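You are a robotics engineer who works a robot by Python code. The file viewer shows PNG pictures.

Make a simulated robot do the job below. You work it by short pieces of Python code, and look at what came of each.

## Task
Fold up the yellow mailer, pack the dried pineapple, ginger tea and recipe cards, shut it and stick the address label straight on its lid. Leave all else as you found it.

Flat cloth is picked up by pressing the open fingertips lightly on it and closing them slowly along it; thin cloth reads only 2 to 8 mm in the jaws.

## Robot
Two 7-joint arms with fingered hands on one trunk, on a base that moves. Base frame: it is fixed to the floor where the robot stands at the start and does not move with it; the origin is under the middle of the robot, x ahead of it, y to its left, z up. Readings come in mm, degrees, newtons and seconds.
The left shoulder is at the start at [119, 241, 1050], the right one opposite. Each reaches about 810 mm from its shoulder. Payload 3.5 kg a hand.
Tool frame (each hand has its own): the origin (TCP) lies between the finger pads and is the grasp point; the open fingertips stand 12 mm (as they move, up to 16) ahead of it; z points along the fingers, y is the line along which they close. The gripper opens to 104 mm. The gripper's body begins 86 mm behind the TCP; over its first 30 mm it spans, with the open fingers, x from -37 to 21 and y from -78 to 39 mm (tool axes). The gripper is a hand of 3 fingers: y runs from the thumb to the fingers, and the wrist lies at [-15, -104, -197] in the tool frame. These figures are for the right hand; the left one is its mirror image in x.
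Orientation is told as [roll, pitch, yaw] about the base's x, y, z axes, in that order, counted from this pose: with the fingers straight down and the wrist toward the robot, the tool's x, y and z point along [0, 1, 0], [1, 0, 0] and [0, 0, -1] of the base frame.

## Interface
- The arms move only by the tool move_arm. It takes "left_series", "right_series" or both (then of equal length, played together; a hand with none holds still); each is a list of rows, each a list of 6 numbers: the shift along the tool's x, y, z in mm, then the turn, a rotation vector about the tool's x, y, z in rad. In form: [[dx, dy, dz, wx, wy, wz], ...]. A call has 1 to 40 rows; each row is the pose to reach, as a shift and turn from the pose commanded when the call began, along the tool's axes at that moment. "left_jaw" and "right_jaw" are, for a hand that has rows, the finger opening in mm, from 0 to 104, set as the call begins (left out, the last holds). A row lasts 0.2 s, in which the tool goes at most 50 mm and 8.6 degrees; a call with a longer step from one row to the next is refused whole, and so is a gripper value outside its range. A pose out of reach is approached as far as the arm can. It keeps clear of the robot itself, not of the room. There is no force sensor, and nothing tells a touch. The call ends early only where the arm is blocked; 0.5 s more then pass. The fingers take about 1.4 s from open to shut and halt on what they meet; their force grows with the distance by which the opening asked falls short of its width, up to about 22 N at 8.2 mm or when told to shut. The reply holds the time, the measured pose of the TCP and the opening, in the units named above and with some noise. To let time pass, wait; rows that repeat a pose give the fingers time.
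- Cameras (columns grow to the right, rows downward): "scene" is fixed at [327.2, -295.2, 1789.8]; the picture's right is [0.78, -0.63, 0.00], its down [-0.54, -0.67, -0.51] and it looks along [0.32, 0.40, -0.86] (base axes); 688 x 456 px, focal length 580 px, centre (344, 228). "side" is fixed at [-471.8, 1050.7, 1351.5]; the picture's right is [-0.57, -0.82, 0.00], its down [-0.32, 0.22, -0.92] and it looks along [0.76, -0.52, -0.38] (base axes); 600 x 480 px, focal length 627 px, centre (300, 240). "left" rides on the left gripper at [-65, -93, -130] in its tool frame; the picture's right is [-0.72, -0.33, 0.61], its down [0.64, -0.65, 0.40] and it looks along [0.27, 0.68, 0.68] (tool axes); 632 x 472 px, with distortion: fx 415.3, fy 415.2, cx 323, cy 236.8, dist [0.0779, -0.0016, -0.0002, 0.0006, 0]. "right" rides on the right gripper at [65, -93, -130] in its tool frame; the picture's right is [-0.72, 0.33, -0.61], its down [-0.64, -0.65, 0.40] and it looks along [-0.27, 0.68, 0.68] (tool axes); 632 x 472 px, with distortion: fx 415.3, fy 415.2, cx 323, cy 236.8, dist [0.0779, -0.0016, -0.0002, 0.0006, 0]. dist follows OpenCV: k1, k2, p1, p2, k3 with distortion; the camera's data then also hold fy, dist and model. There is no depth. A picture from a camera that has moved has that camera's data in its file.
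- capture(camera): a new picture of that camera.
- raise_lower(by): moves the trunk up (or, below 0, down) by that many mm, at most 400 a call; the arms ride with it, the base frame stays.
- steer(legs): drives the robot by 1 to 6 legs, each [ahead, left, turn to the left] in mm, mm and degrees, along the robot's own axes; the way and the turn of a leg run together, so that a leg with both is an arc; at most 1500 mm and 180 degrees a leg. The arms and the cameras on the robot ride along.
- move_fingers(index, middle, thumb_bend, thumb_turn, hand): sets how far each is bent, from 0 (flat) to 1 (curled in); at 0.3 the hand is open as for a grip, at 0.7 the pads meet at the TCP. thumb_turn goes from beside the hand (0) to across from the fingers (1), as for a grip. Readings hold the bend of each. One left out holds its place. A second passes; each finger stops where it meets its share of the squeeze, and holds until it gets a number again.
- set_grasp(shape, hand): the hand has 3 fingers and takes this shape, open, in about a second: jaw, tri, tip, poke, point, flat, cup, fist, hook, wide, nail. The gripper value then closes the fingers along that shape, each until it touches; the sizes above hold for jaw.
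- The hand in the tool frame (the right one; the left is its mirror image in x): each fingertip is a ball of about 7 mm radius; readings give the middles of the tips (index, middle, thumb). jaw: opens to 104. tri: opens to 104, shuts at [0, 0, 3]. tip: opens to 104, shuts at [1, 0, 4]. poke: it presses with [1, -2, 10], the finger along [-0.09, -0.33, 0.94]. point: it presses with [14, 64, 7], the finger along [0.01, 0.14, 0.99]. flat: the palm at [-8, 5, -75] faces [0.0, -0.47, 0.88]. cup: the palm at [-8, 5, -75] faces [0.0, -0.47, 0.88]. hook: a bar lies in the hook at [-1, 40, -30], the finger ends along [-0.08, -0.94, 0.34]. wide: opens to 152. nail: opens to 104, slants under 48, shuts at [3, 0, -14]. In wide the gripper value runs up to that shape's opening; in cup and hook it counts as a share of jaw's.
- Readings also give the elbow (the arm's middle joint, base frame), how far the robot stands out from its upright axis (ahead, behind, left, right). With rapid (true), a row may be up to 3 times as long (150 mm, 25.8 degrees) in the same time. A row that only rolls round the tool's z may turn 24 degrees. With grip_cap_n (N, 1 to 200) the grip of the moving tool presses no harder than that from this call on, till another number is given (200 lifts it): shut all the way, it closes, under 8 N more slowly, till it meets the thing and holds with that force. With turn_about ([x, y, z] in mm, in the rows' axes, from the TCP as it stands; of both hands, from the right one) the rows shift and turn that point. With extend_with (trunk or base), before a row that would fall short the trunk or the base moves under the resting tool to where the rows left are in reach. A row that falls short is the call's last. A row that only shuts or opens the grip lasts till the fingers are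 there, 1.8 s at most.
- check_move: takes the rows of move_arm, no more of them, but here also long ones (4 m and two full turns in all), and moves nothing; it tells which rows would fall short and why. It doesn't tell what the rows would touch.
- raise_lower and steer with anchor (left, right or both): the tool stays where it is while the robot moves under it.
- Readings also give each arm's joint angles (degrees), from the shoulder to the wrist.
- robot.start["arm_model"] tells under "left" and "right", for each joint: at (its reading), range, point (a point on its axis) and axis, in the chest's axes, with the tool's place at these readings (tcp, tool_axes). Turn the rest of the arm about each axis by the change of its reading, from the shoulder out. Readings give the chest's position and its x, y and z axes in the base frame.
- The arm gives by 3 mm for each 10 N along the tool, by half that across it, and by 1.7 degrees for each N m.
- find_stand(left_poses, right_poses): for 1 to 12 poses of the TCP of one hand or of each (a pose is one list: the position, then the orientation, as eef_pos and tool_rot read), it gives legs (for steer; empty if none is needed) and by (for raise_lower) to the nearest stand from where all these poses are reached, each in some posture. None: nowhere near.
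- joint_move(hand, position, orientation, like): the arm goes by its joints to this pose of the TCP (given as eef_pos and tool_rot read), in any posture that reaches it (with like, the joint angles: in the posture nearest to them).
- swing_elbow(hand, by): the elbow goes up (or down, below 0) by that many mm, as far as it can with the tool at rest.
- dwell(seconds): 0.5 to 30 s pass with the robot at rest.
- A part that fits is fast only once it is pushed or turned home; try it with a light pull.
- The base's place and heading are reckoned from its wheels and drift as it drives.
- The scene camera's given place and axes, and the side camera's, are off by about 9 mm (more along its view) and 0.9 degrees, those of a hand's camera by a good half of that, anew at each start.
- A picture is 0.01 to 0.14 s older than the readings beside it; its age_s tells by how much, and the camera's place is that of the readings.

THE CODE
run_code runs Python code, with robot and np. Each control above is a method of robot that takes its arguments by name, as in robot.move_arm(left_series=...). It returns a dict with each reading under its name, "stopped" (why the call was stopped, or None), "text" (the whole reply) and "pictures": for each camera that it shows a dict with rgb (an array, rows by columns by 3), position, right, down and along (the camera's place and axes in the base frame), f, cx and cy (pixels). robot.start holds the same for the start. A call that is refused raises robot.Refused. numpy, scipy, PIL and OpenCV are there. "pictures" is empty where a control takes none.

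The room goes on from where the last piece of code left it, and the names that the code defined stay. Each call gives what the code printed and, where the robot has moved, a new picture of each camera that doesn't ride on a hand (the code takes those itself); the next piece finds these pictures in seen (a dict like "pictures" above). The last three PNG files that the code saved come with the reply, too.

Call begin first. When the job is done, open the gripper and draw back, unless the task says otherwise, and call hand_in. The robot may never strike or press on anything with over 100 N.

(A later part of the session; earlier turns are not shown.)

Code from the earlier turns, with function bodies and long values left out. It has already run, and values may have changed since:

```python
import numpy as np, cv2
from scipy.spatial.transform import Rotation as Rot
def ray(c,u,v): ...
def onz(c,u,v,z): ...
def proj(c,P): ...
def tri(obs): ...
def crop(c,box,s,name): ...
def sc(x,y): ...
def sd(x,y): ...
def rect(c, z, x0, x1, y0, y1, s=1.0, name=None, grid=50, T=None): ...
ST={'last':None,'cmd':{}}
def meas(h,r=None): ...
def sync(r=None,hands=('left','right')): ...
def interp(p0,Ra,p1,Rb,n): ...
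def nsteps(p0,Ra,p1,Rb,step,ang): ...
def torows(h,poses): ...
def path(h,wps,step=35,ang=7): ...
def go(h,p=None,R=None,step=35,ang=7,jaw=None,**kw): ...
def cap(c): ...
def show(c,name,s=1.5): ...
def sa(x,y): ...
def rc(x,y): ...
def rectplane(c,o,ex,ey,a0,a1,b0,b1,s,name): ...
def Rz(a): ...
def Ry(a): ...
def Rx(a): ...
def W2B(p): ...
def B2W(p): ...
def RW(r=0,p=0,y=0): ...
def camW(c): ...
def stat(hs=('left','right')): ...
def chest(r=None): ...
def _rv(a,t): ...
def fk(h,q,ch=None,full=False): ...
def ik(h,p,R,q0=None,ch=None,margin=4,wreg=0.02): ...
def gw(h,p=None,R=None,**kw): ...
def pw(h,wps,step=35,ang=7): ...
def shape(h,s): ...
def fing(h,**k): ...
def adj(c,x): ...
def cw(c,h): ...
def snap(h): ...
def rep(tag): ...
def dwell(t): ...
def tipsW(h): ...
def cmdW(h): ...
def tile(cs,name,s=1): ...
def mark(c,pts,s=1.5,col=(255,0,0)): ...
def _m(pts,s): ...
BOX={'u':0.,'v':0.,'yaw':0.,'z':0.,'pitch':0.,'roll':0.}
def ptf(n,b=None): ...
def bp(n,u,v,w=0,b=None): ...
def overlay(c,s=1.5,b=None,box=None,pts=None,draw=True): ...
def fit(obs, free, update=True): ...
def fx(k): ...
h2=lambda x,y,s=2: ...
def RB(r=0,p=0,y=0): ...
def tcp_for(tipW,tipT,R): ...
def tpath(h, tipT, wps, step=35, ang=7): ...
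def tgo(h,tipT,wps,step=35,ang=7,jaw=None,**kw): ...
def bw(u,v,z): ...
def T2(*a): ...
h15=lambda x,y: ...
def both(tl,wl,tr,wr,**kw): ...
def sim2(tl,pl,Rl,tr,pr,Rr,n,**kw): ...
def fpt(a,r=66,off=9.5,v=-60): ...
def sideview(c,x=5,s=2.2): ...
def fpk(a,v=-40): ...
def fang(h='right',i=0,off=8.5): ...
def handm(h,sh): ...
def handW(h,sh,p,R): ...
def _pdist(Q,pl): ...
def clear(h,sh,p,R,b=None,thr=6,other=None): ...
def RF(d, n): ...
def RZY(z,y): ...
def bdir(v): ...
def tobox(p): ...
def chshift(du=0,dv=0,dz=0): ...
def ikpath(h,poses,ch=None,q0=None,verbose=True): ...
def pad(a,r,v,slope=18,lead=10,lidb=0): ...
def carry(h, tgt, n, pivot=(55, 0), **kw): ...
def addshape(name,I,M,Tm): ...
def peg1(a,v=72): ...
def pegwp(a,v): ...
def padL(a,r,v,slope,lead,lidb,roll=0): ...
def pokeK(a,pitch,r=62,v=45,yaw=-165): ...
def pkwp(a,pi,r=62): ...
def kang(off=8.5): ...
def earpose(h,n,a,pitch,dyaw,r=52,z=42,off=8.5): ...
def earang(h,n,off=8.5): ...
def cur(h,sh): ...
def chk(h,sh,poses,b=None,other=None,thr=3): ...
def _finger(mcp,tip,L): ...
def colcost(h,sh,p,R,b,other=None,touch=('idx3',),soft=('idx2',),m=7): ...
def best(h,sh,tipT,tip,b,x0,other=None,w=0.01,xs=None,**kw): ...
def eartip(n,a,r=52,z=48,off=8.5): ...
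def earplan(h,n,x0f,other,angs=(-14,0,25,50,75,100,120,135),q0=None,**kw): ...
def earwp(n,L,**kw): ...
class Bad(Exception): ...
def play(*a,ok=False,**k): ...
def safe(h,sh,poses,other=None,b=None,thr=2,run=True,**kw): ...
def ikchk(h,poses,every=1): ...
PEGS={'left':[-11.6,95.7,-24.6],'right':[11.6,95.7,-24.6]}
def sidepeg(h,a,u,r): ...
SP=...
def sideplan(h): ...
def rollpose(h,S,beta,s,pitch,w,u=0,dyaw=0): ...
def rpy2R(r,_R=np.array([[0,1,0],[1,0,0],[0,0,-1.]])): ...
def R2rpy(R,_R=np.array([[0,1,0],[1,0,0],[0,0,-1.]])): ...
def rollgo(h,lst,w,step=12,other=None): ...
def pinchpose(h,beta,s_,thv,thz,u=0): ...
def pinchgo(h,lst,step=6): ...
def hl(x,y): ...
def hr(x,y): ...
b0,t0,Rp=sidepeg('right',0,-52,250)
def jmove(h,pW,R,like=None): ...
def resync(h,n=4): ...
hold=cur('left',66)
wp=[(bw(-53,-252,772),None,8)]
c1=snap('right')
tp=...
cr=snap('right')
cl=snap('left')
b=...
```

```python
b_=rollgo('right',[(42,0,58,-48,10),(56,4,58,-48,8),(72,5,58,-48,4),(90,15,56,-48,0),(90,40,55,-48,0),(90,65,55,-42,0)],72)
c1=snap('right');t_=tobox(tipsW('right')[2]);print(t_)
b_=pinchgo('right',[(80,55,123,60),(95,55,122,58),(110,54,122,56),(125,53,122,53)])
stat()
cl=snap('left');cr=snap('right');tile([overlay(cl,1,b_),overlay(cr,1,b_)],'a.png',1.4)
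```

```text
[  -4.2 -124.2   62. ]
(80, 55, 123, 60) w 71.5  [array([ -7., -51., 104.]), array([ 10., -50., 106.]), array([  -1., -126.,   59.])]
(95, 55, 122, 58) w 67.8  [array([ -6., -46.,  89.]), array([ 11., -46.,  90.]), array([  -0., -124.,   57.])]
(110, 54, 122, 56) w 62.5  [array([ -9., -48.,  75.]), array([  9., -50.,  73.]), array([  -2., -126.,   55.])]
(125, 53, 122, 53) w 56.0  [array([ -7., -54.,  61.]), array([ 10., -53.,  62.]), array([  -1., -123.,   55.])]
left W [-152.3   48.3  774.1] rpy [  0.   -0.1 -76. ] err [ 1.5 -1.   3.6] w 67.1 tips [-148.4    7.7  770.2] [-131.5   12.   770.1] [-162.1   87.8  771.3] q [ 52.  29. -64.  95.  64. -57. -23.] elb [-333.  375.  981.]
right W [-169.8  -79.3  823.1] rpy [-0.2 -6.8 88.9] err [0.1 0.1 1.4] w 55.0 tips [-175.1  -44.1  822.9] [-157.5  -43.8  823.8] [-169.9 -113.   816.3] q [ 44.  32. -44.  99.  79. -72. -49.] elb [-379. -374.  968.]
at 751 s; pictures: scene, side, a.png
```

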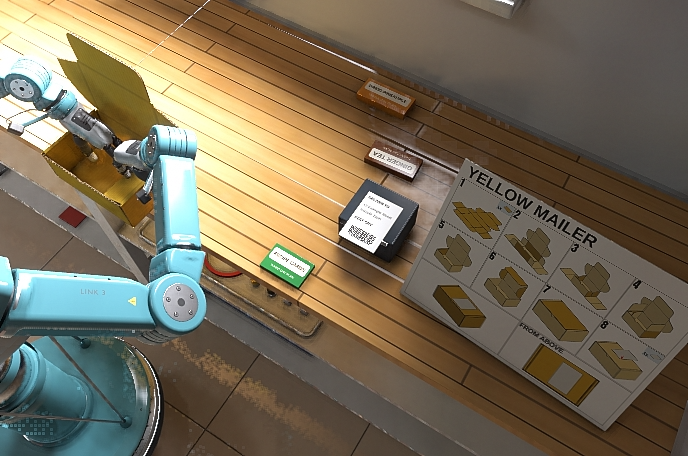

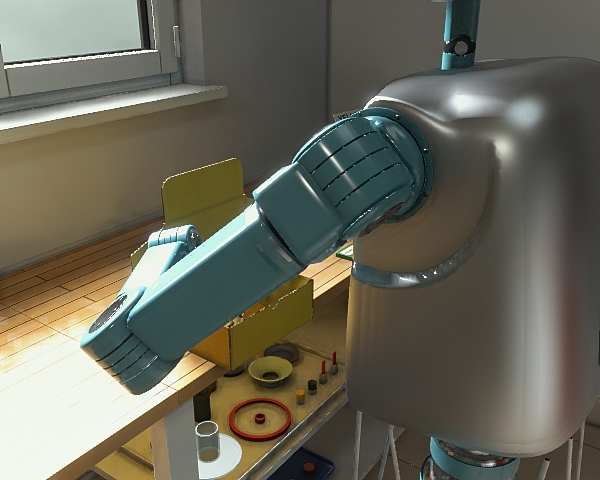

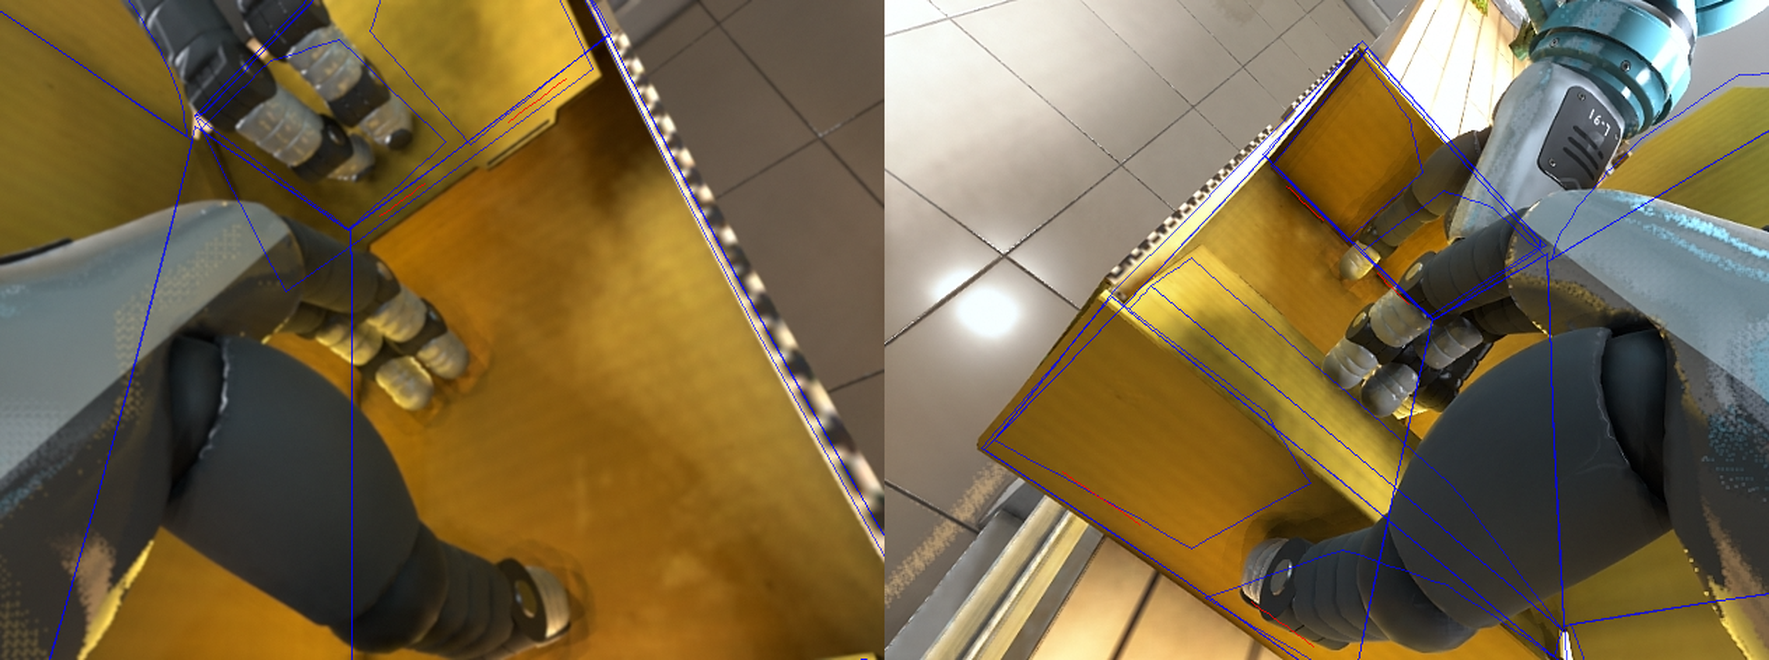

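```python
b_=pinchgo('right',[(137,52,121,49),(148,51,120.5,45),(158,50,120,41),(165,49,119.5,38)])
for v_,z_,pi,w_ in [(102,801.5,-2,20),(104,802,-5,13),(105.5,803,-8,5)]:
    play(right=pw('right',[(bw(0,-v_,z_),RB(0,pi,90),3)])*2,rj=w_)
    print(pi,ST['last']['right_grip_width'],[tobox(x).round() for x in tipsW('right')])
stat()
cl=snap('left');cr=snap('right');tile([overlay(cl,1,b_,draw=False),overlay(cr,1,b_,draw=False)],'a.png',1.4);overlay(cl,4,b_,box=(120,0,440,220)).save('b.png')
```

```text
(137, 52, 121, 49) w 48.6  [array([ -9., -60.,  52.]), array([  9., -59.,  52.]), array([  -2., -119.,   51.])]
(148, 51, 120.5, 45) w 41.2  [array([ -8., -67.,  45.]), array([  9., -66.,  45.]), array([  -2., -119.,   46.])]
(158, 50, 120, 41) w 33.6  [array([ -7., -76.,  40.]), array([ 10., -75.,  41.]), array([  -2., -119.,   43.])]
(165, 49, 119.5, 38) w 27.8  [array([ -8., -82.,  39.]), array([  9., -81.,  40.]), array([  -3., -116.,   40.])]
-2 22.7 [array([ -8., -84.,  38.]), array([  9., -82.,  39.]), array([  -3., -116.,   39.])]
-5 20.0 [array([ -7., -87.,  40.]), array([ 10., -85.,  39.]), array([  -1., -117.,   39.])]
-8 19.0 [array([ -6., -88.,  41.]), array([ 11., -88.,  41.]), array([  -1., -117.,   40.])]
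left W [-152.7   48.8  775.2] rpy [  0.   -0.4 -76.1] err [ 1.1 -0.6  4.7] w 67.6 tips [-148.9    8.1  771.5] [-133.    13.   771.4] [-163.    88.1  772.3] q [ 52.  29. -64.  95.  64. -57. -23.] elb [-336.  377.  981.]
right W [-168.6  -95.6  804.1] rpy [-0.3 -7.7 88.8] err [0.2 0.3 1.1] w 19.0 tips [-174.3  -78.3  802.3] [-157.1  -78.3  802.7] [-170.1 -107.7  801.5] q [ 41.  34. -43.  96.  81. -70. -55.] elb [-390. -383.  964.]
at 757 s; pictures: scene, side, a.png, b.png
```

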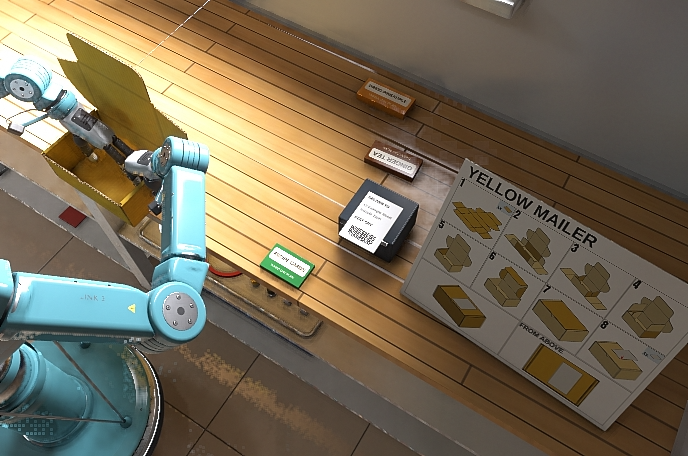

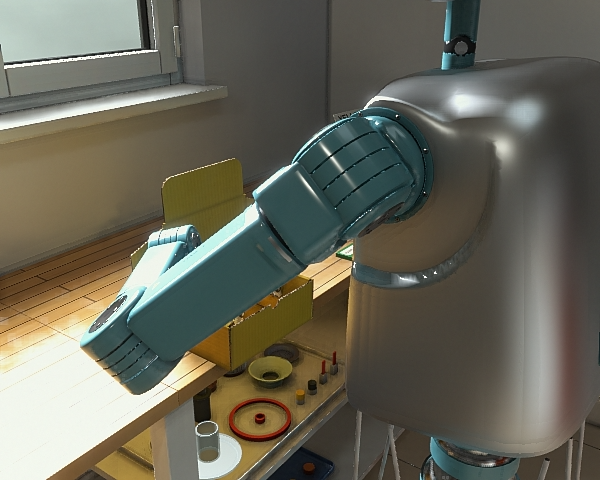

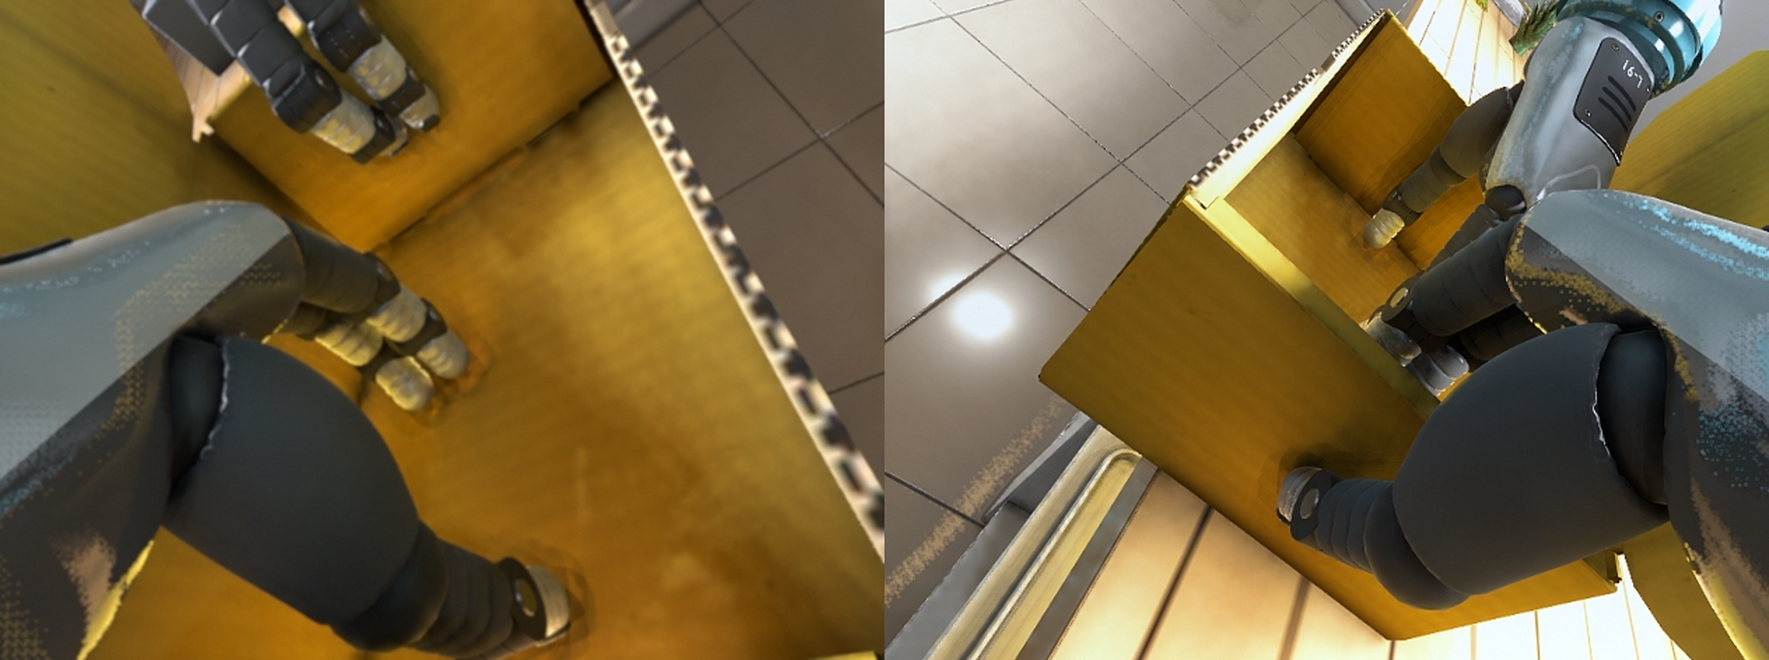

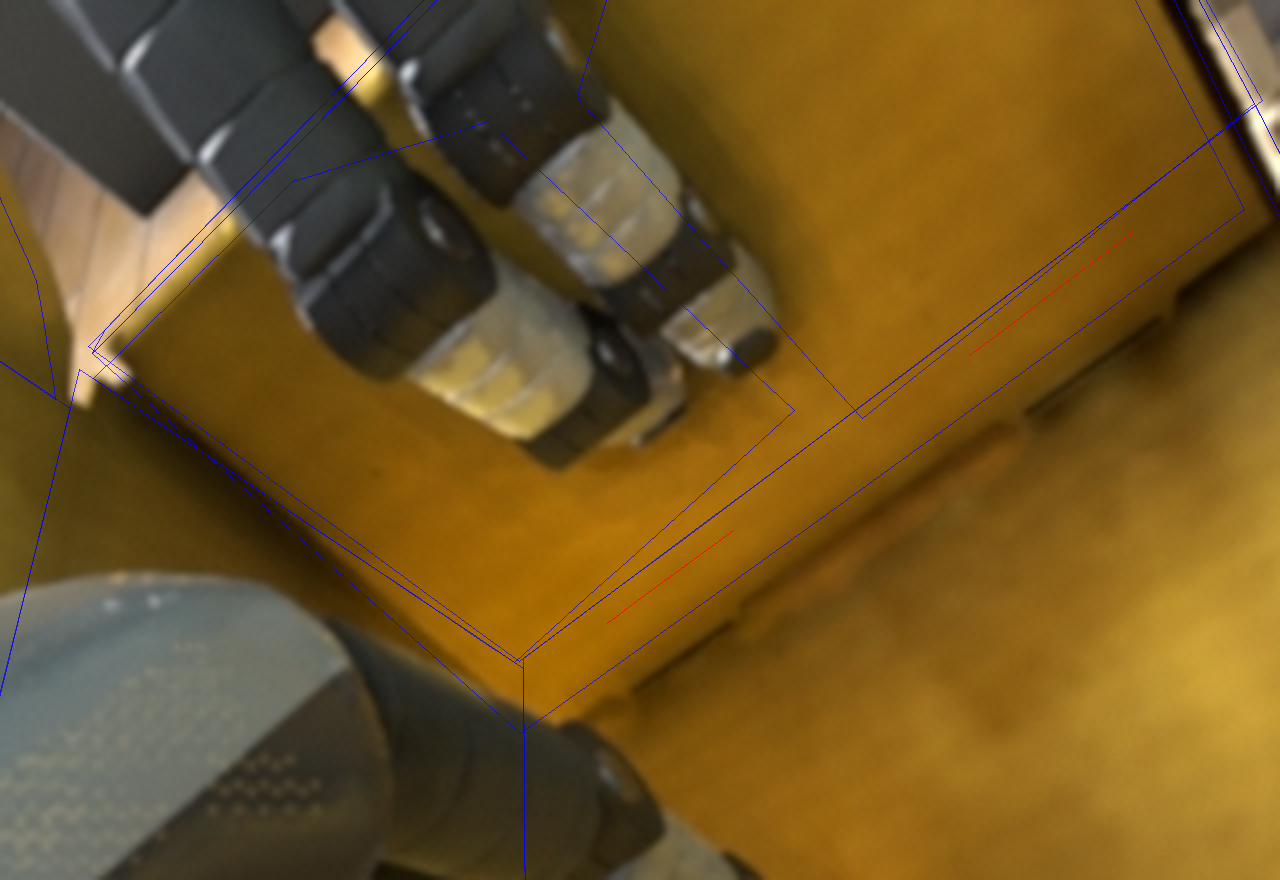

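```python
for v_,z_,pi,w_ in [(106,804.5,-11,4),(106.5,806,-14,4),(107,807,-17,4)]:
    play(right=pw('right',[(bw(0,-v_,z_),RB(0,pi,90),3)])*2,rj=w_)
    t_=[tobox(x) for x in tipsW('right')]
    print(pi,ST['last']['right_grip_width'],[x.round() for x in t_])
    if t_[0][1]-t_[2][1]<21.5: break
stat()
cl=snap('left');cr=snap('right');tile([overlay(cl,1,b_,draw=False),overlay(cr,1,b_,draw=False)],'a.png',1.4);overlay(cl,4,b_,box=(120,0,440,220)).save('b.png')
```

```text
-11 15.2 [array([ -3., -97.,  43.]), array([ 12., -96.,  44.]), array([   1., -115.,   40.])]
left W [-151.5   48.8  774.9] rpy [  0.   -0.4 -76.1] err [ 2.2 -0.5  4.4] w 66.3 tips [-147.7    8.1  771.2] [-131.5   13.8  772.5] [-161.9   88.2  772. ] q [ 52.  29. -64.  95.  64. -57. -23.] elb [-336.  376.  982.]
right W [-167.6  -97.3  804.6] rpy [ -0.1 -10.9  88.9] err [ 1.1 -0.9  0.1] w 15.2 tips [-171.9  -87.   804.6] [-156.4  -86.9  805.2] [-167.7 -105.   801.6] q [ 40.  34. -42.  95.  85. -69. -58.] elb [-393. -386.  962.]
at 759 s; pictures: scene, side, a.png, b.png
```

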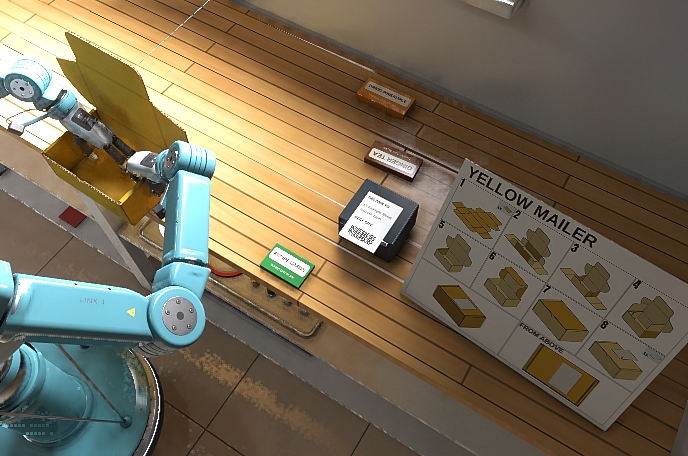

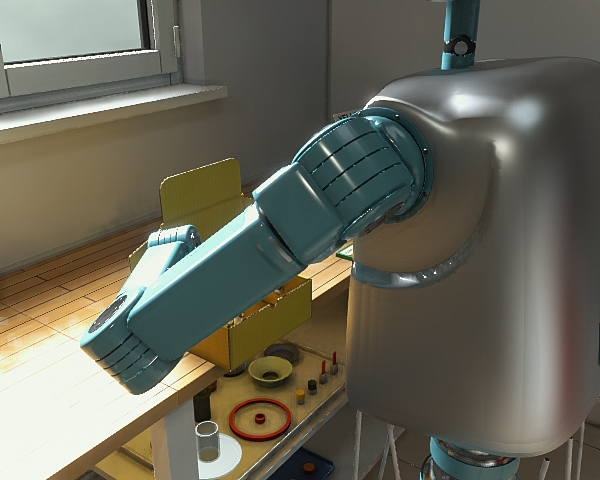

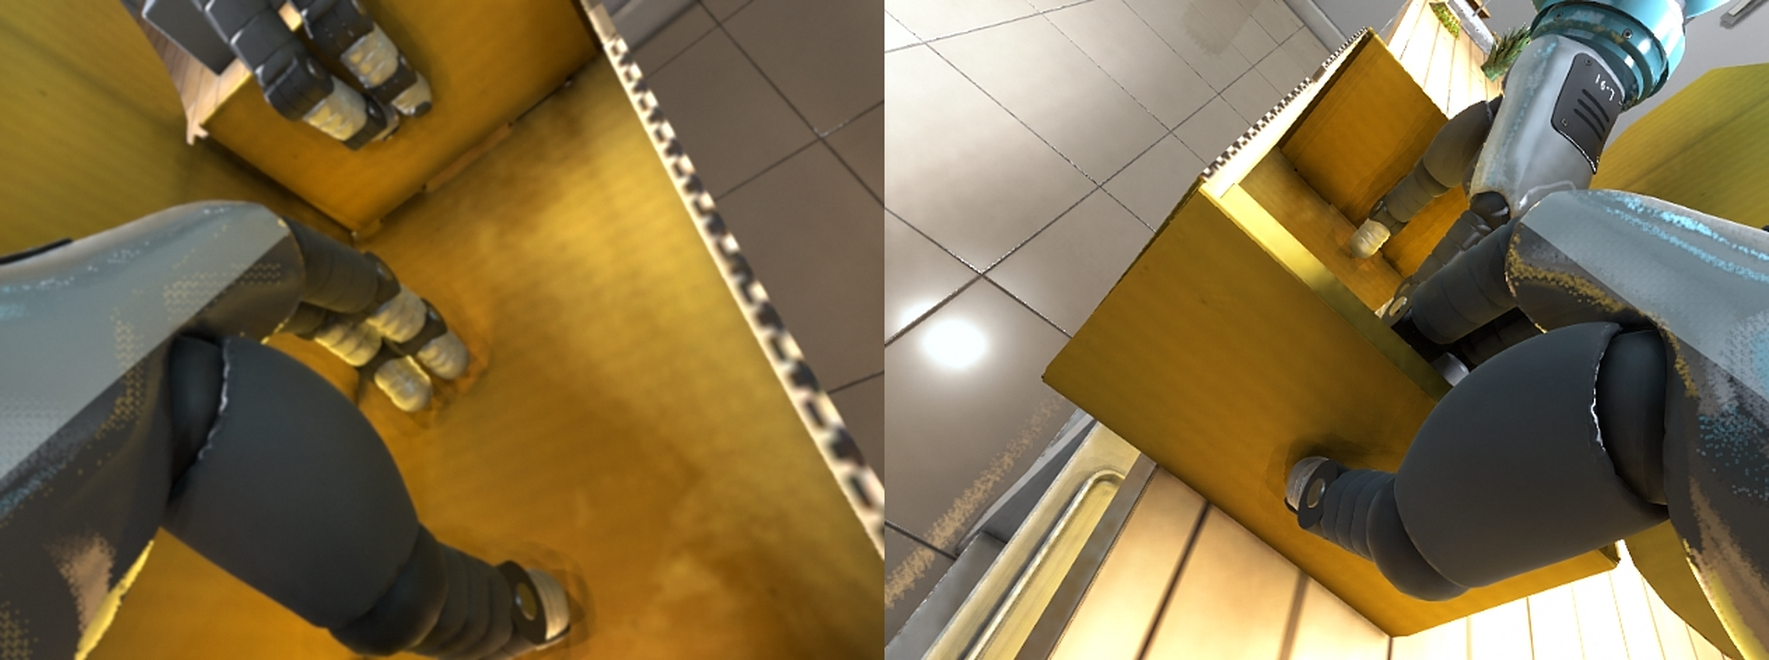

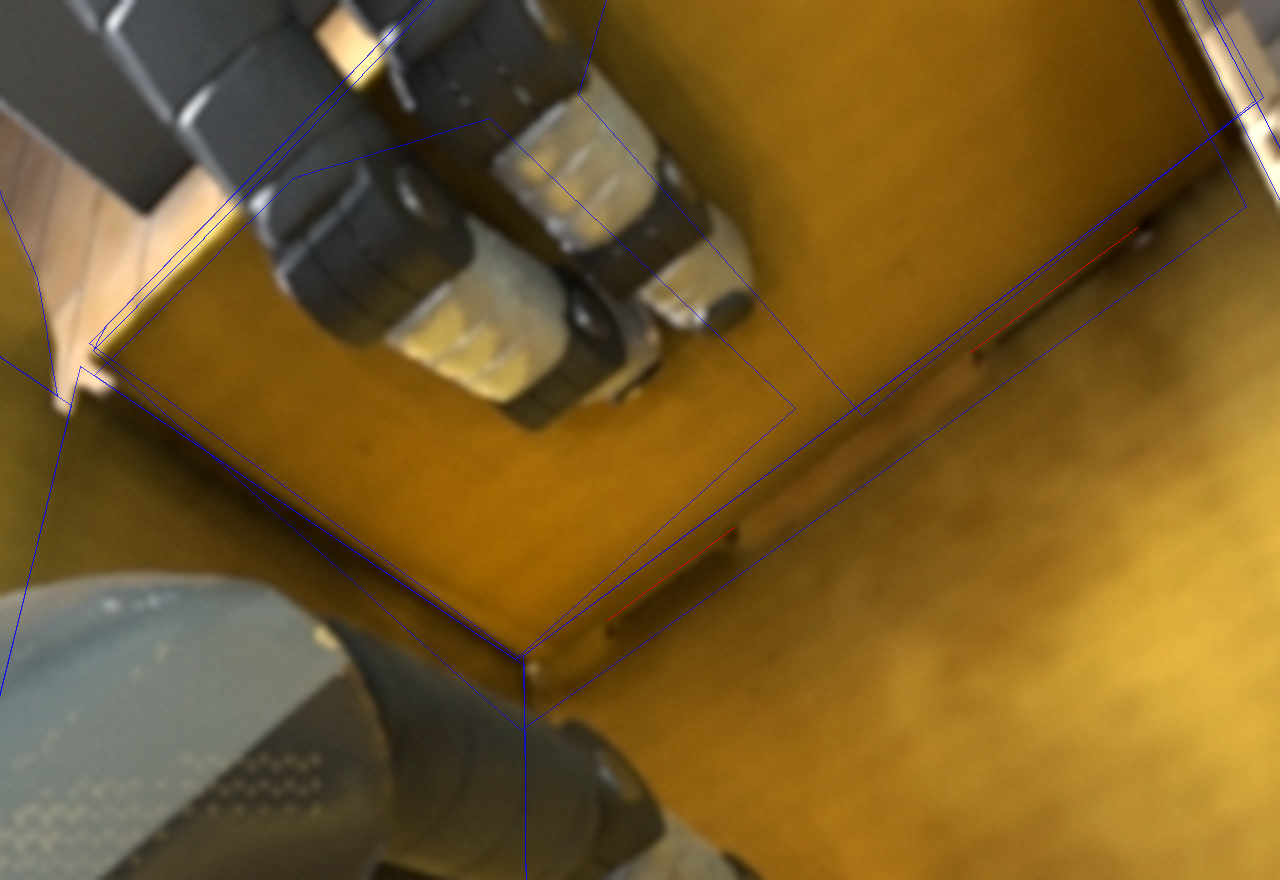

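```python
for v_,z_,pi in [(106.5,802.5,-8),(106.5,800.5,-4)]:
    play(right=pw('right',[(bw(0,-v_,z_),RB(0,pi,90),3)])*2,rj=4)
    print(pi,ST['last']['right_grip_width'],[tobox(x).round() for x in tipsW('right')])
c1=snap('left')
play(right=[ST['cmd']['right']]*3,rj=20)
play(right=[ST['cmd']['right']]*3,rj=34);dwell(.8)
stat()
cl=snap('left');cr=snap('right');tile([overlay(cl,1,b_,draw=False),overlay(cr,1,b_,draw=False)],'a.png',1.4)
tile([overlay(c1,3,b_,box=(120,0,440,220),draw=False),overlay(cl,3,b_,box=(120,0,440,220),draw=False)],'b.png')
```

```text
-8 10.6 [array([ -6., -98.,  41.]), array([ 11., -96.,  42.]), array([   0., -115.,   39.])]
-4 11.3 [array([ -7., -96.,  38.]), array([ 11., -95.,  40.]), array([   1., -115.,   38.])]
left W [-151.5   49.1  774.6] rpy [  0.1  -0.4 -75.9] err [ 2.2 -0.2  4.1] w 66.4 tips [-147.6    8.4  770.9] [-130.8   12.4  771.1] [-162.2   88.7  771.6] q [ 52.  30. -64.  95.  64. -57. -23.] elb [-336.  376.  982.]
right W [-169.4  -95.2  800. ] rpy [ 0.1 -4.1 88.7] err [-0.6  1.7 -0.5] w 31.9 tips [-175.   -70.9  797.3] [-157.1  -71.8  797.8] [-168.8 -119.1  796.1] q [ 43.  33. -45.  97.  78. -72. -51.] elb [-382. -377.  969.]
at 765 s; pictures: scene, side, a.png, b.png
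```

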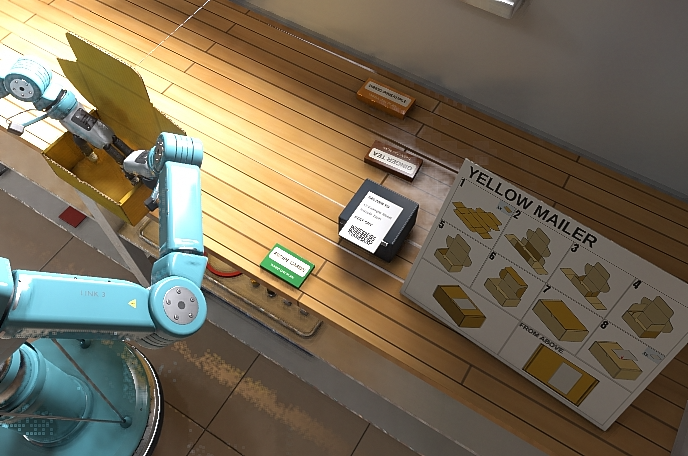

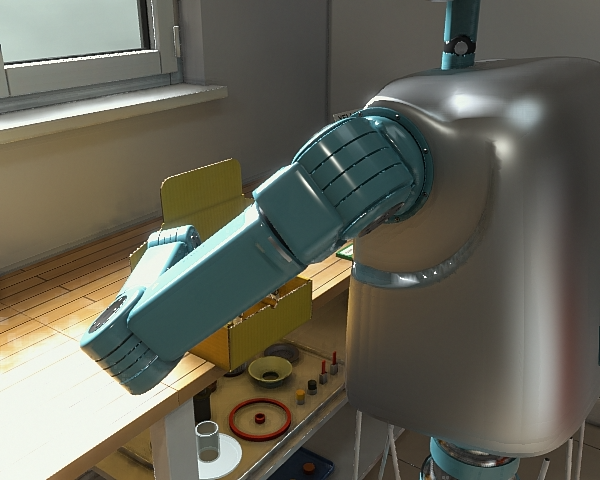

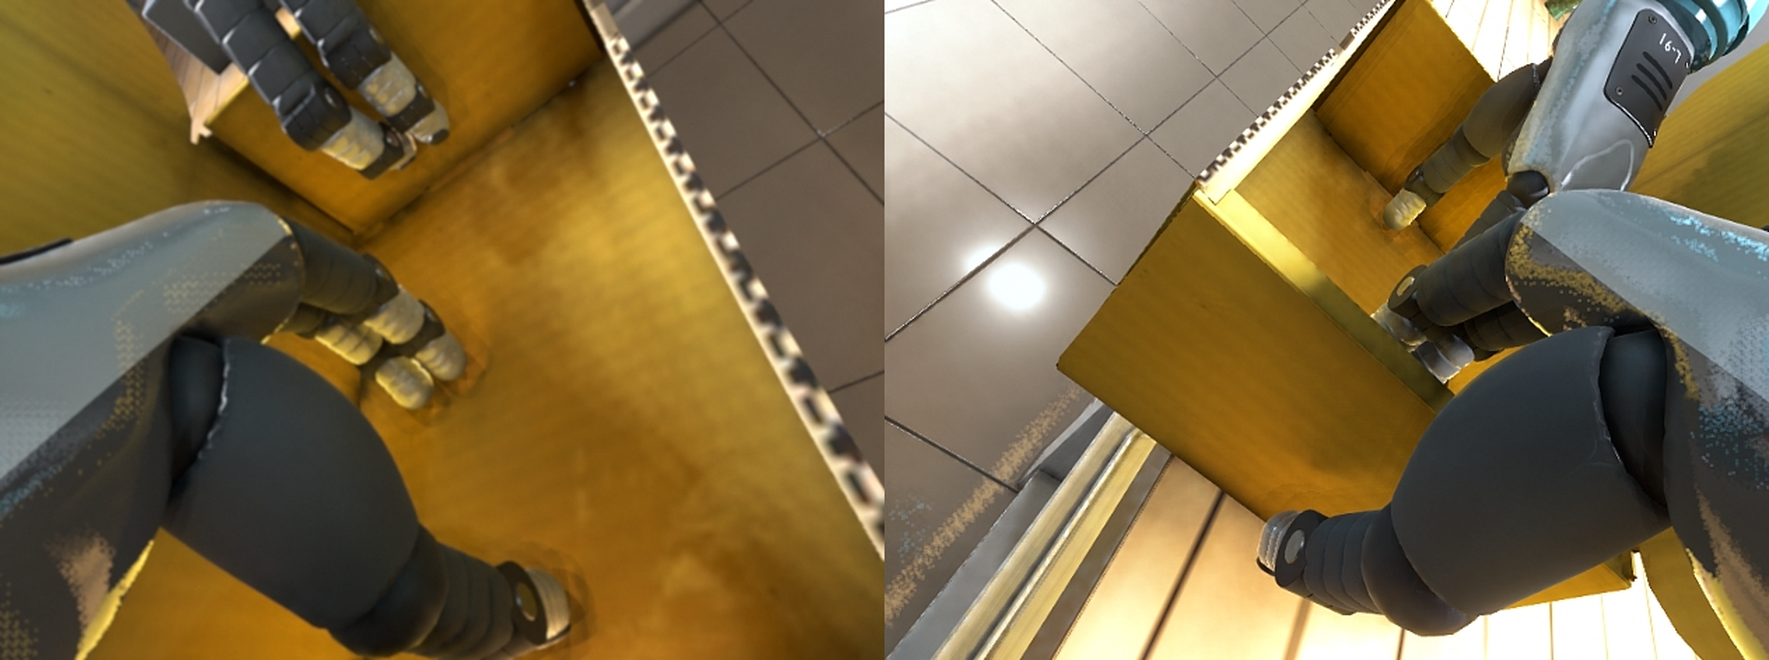

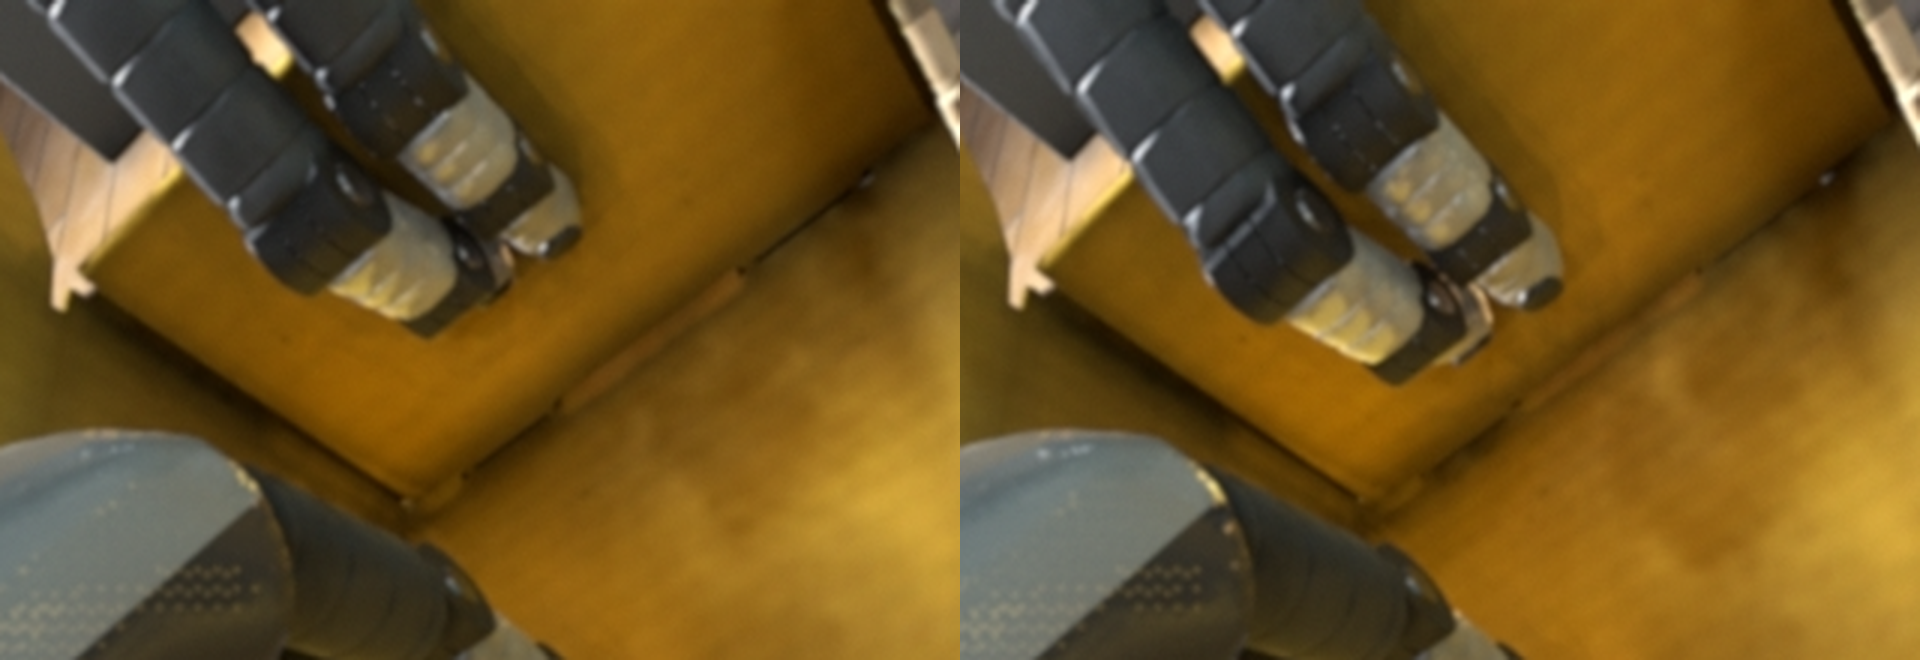

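```python
BOX.update(SR=89,PR=92,IR=88,FL=90,FR=90,KL=90,KR=90)
play(left=pw('left',[(bw(12,40,800),None,10),(bw(0,45,880),None,25),(bw(-30,170,900),RB(0,0,-60),30)]))
play(right=pw('right',[(bw(0,-107,808),RB(0,-2,90),5)]))
play(right=[ST['cmd']['right']]*4,rj=2,grip_cap_n=14);print(ST['last']['right_grip_width'])
p0=cmdW('right')
play(right=pw('right',[(p0+[62,0,0],RW(0,-2,91),8)]))
play(right=[ST['cmd']['right']]*3,rj=36,grip_cap_n=200)
play(right=pw('right',[(p0+[62,0,75],None,20),(p0+[10,-60,100],RW(0,0,60),25)]))
BOX['u']+=62;BOX['yaw']=0
stat()
cl=snap('left');cr=snap('right');cs=fx('scene');tile([overlay(cl,1),overlay(cr,1)],'a.png',1.4);overlay(cs,3,box=(0,0,300,280)).save('b.png')
```

```text
5.6
left W [-193.4  180.4  901.1] rpy [  0.1   0.  -61. ] err [-0.4  0.2  1.1] w 65.5 tips [-179.2  142.1  897.1] [-164.5  151.   897. ] [-213.9  215.9  898.4] q [ 50.  59. -49. 126.  71. -64.  -3.] elb [-400.  499. 1056.]
right W [-159.2 -157.4  906.8] rpy [ 0.1 -0.1 60. ] err [-0.4 -0.  -1.2] w 34.6 tips [-152.2 -132.8  903.1] [-137.2 -141.1  902.9] [-171.7 -179.9  903.9] q [ 46.  46. -37. 116.  70. -76. -12.] elb [-393. -433. 1009.]
at 777 s; pictures: scene, side, a.png, b.png
```

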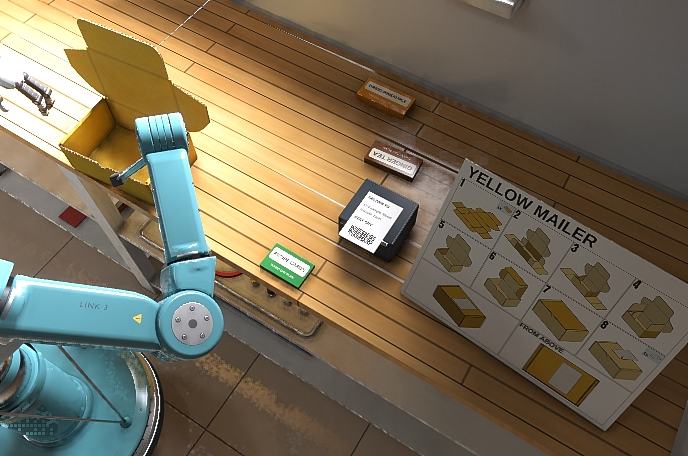

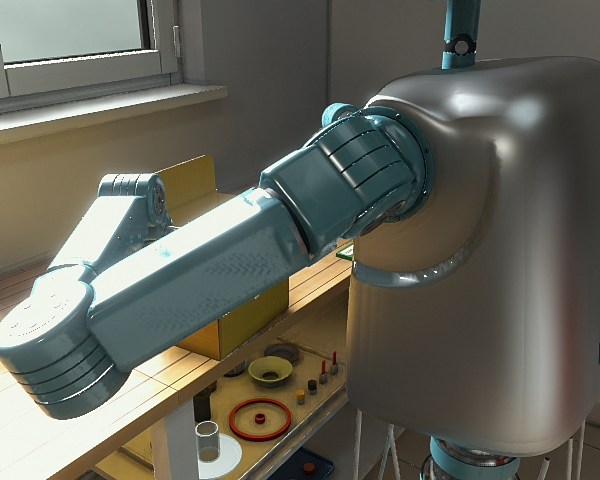

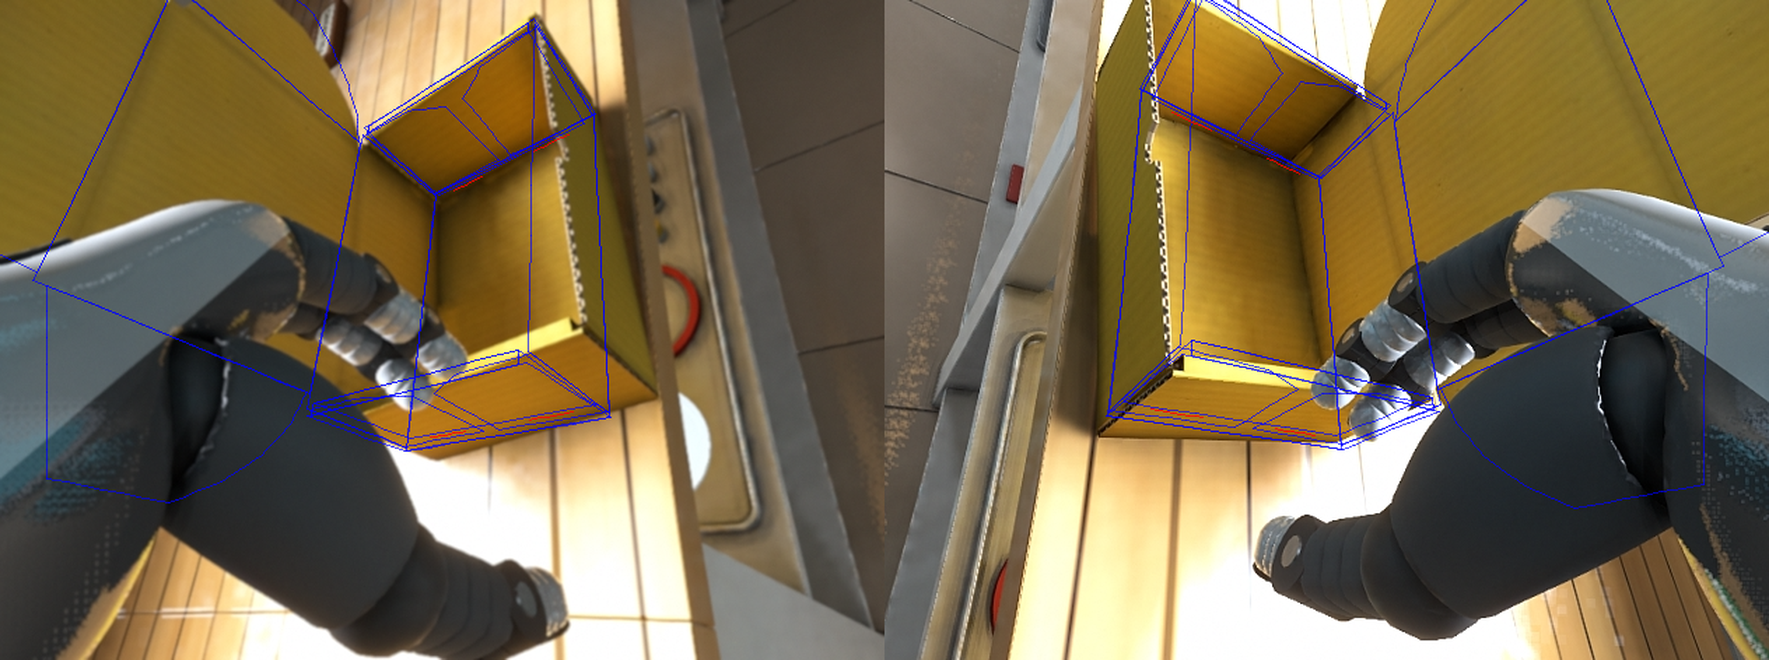

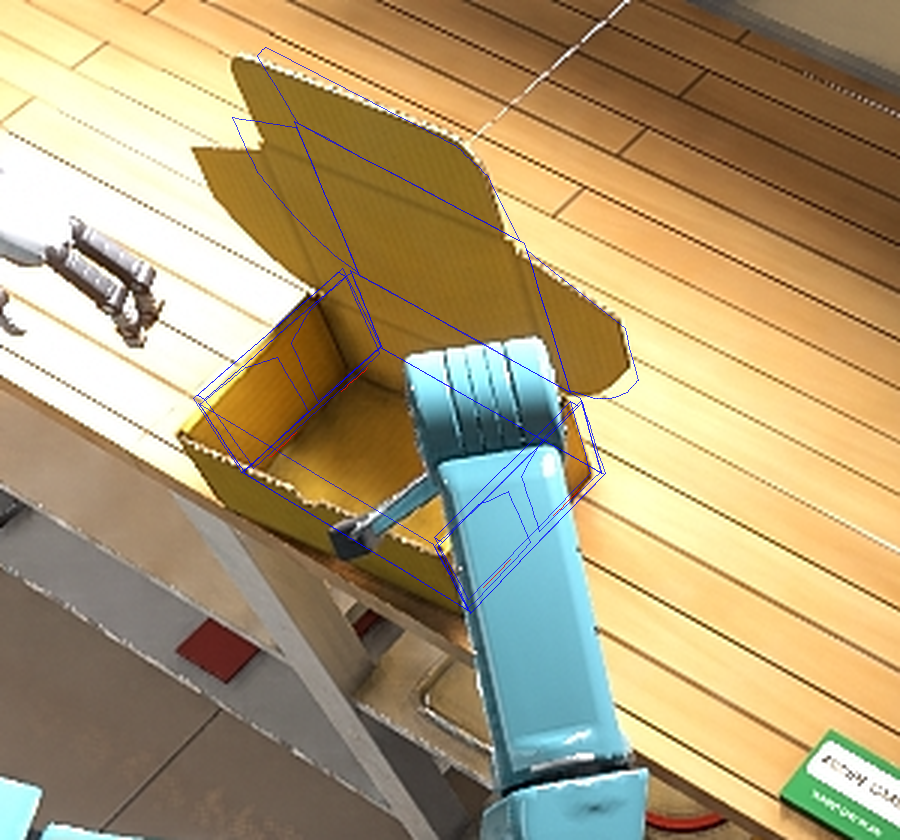

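```python
fit([(cr,('B',-71,-110.5),hr(1099,436)),(cr,('SR',-72,-192),hr(1173,372)),(cr,('B',-71,110.5),hr(1098,70)),
(cl,('B',-71,110.5),hl(657,398)),(cl,('SL',-72,192),hl(584,333)),(cl,('SR',-72,-192),hl(535,16)),(cl,('K',152,-99),hl(360,142)),(cr,('K',152,99),hr(1365,92)),
(cs,('T',291,95),(265/3,147/3)),(cs,('T',291,-95),(512/3,241/3)),(cs,('T',350,95),(232/3,72/3)),(cs,('DL',259,172),(192/3,149/3)),(cs,('DR',259,-172),(621/3,314/3))],['u','v','yaw','K','Ld','T','DL','DR'])
tile([overlay(cl,1),overlay(cr,1)],'a.png',1.4);overlay(cs,3,box=(0,0,300,280)).save('b.png')
def pose6(pW,R): return [float(x) for x in list(W2B(pW))+list(R2rpy(R))]
for ps in ([pose6([332,-355,775],RW(0,0,0))],[pose6([332,-355,775],RW(0,-12,0))],[pose6([185,-460,775],RW(0,0,0))]):
    r=robot.find_stand(right_poses=ps);print(r['text'][:400])
print({k:ST['last'][k] for k in ST['last'] if 'left' not in k and 'right' not in k and k not in('text','pictures')}, [ (k,ST['last'][k]) for k in ST['last'] if 'trunk' in k or 'stands' in k])
```

```text
{'u': -119.3, 'v': 9.7, 'yaw': 6.0, 'K': 89.0, 'Ld': -2.0, 'T': 3.7, 'DL': 1.6, 'DR': -3.3} res [ 1.7 -4.3  1.6 -1.8  0.7  6.   1.1 -2.  -0.4 -1.5  2.5 -4.7  4.1  4.1
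 -0.9  3.2 -0.4 -2.3 -2.2 -0.7 -1.6 -1.7 -1.7 -1.9  0.1  0.1]
legs: [[225.0, -150.0, 0.0], [0.0, 0.0, 15.0]]
by: -100.0
legs: [[150.0, -75.0, 0.0], [0.0, 0.0, 15.0]]
by: -200.0
legs: [[150.0, -150.0, 0.0]]
by: -100.0
{'stopped': None, 'clock': 777.0, 'robot x, y, heading': [-17.5, 426.7, 17.3], 'stands out': [505.0, 240.0, 561.0, 521.0], 'chest position': [31.7, 441.4, 1177.4], 'chest axes': [[0.9443, 0.2925, -0.151], [-0.2959, 0.9552, -0.0001], [0.1442, 0.0448, 0.9885]], 'bad': False} [('trunk travel left (down, up)', [-272.0, 482.0]), ('stands out', [505.0, 240.0, 561.0, 521.0])]
at 777 s; pictures: scene, side, a.png, b.png
```

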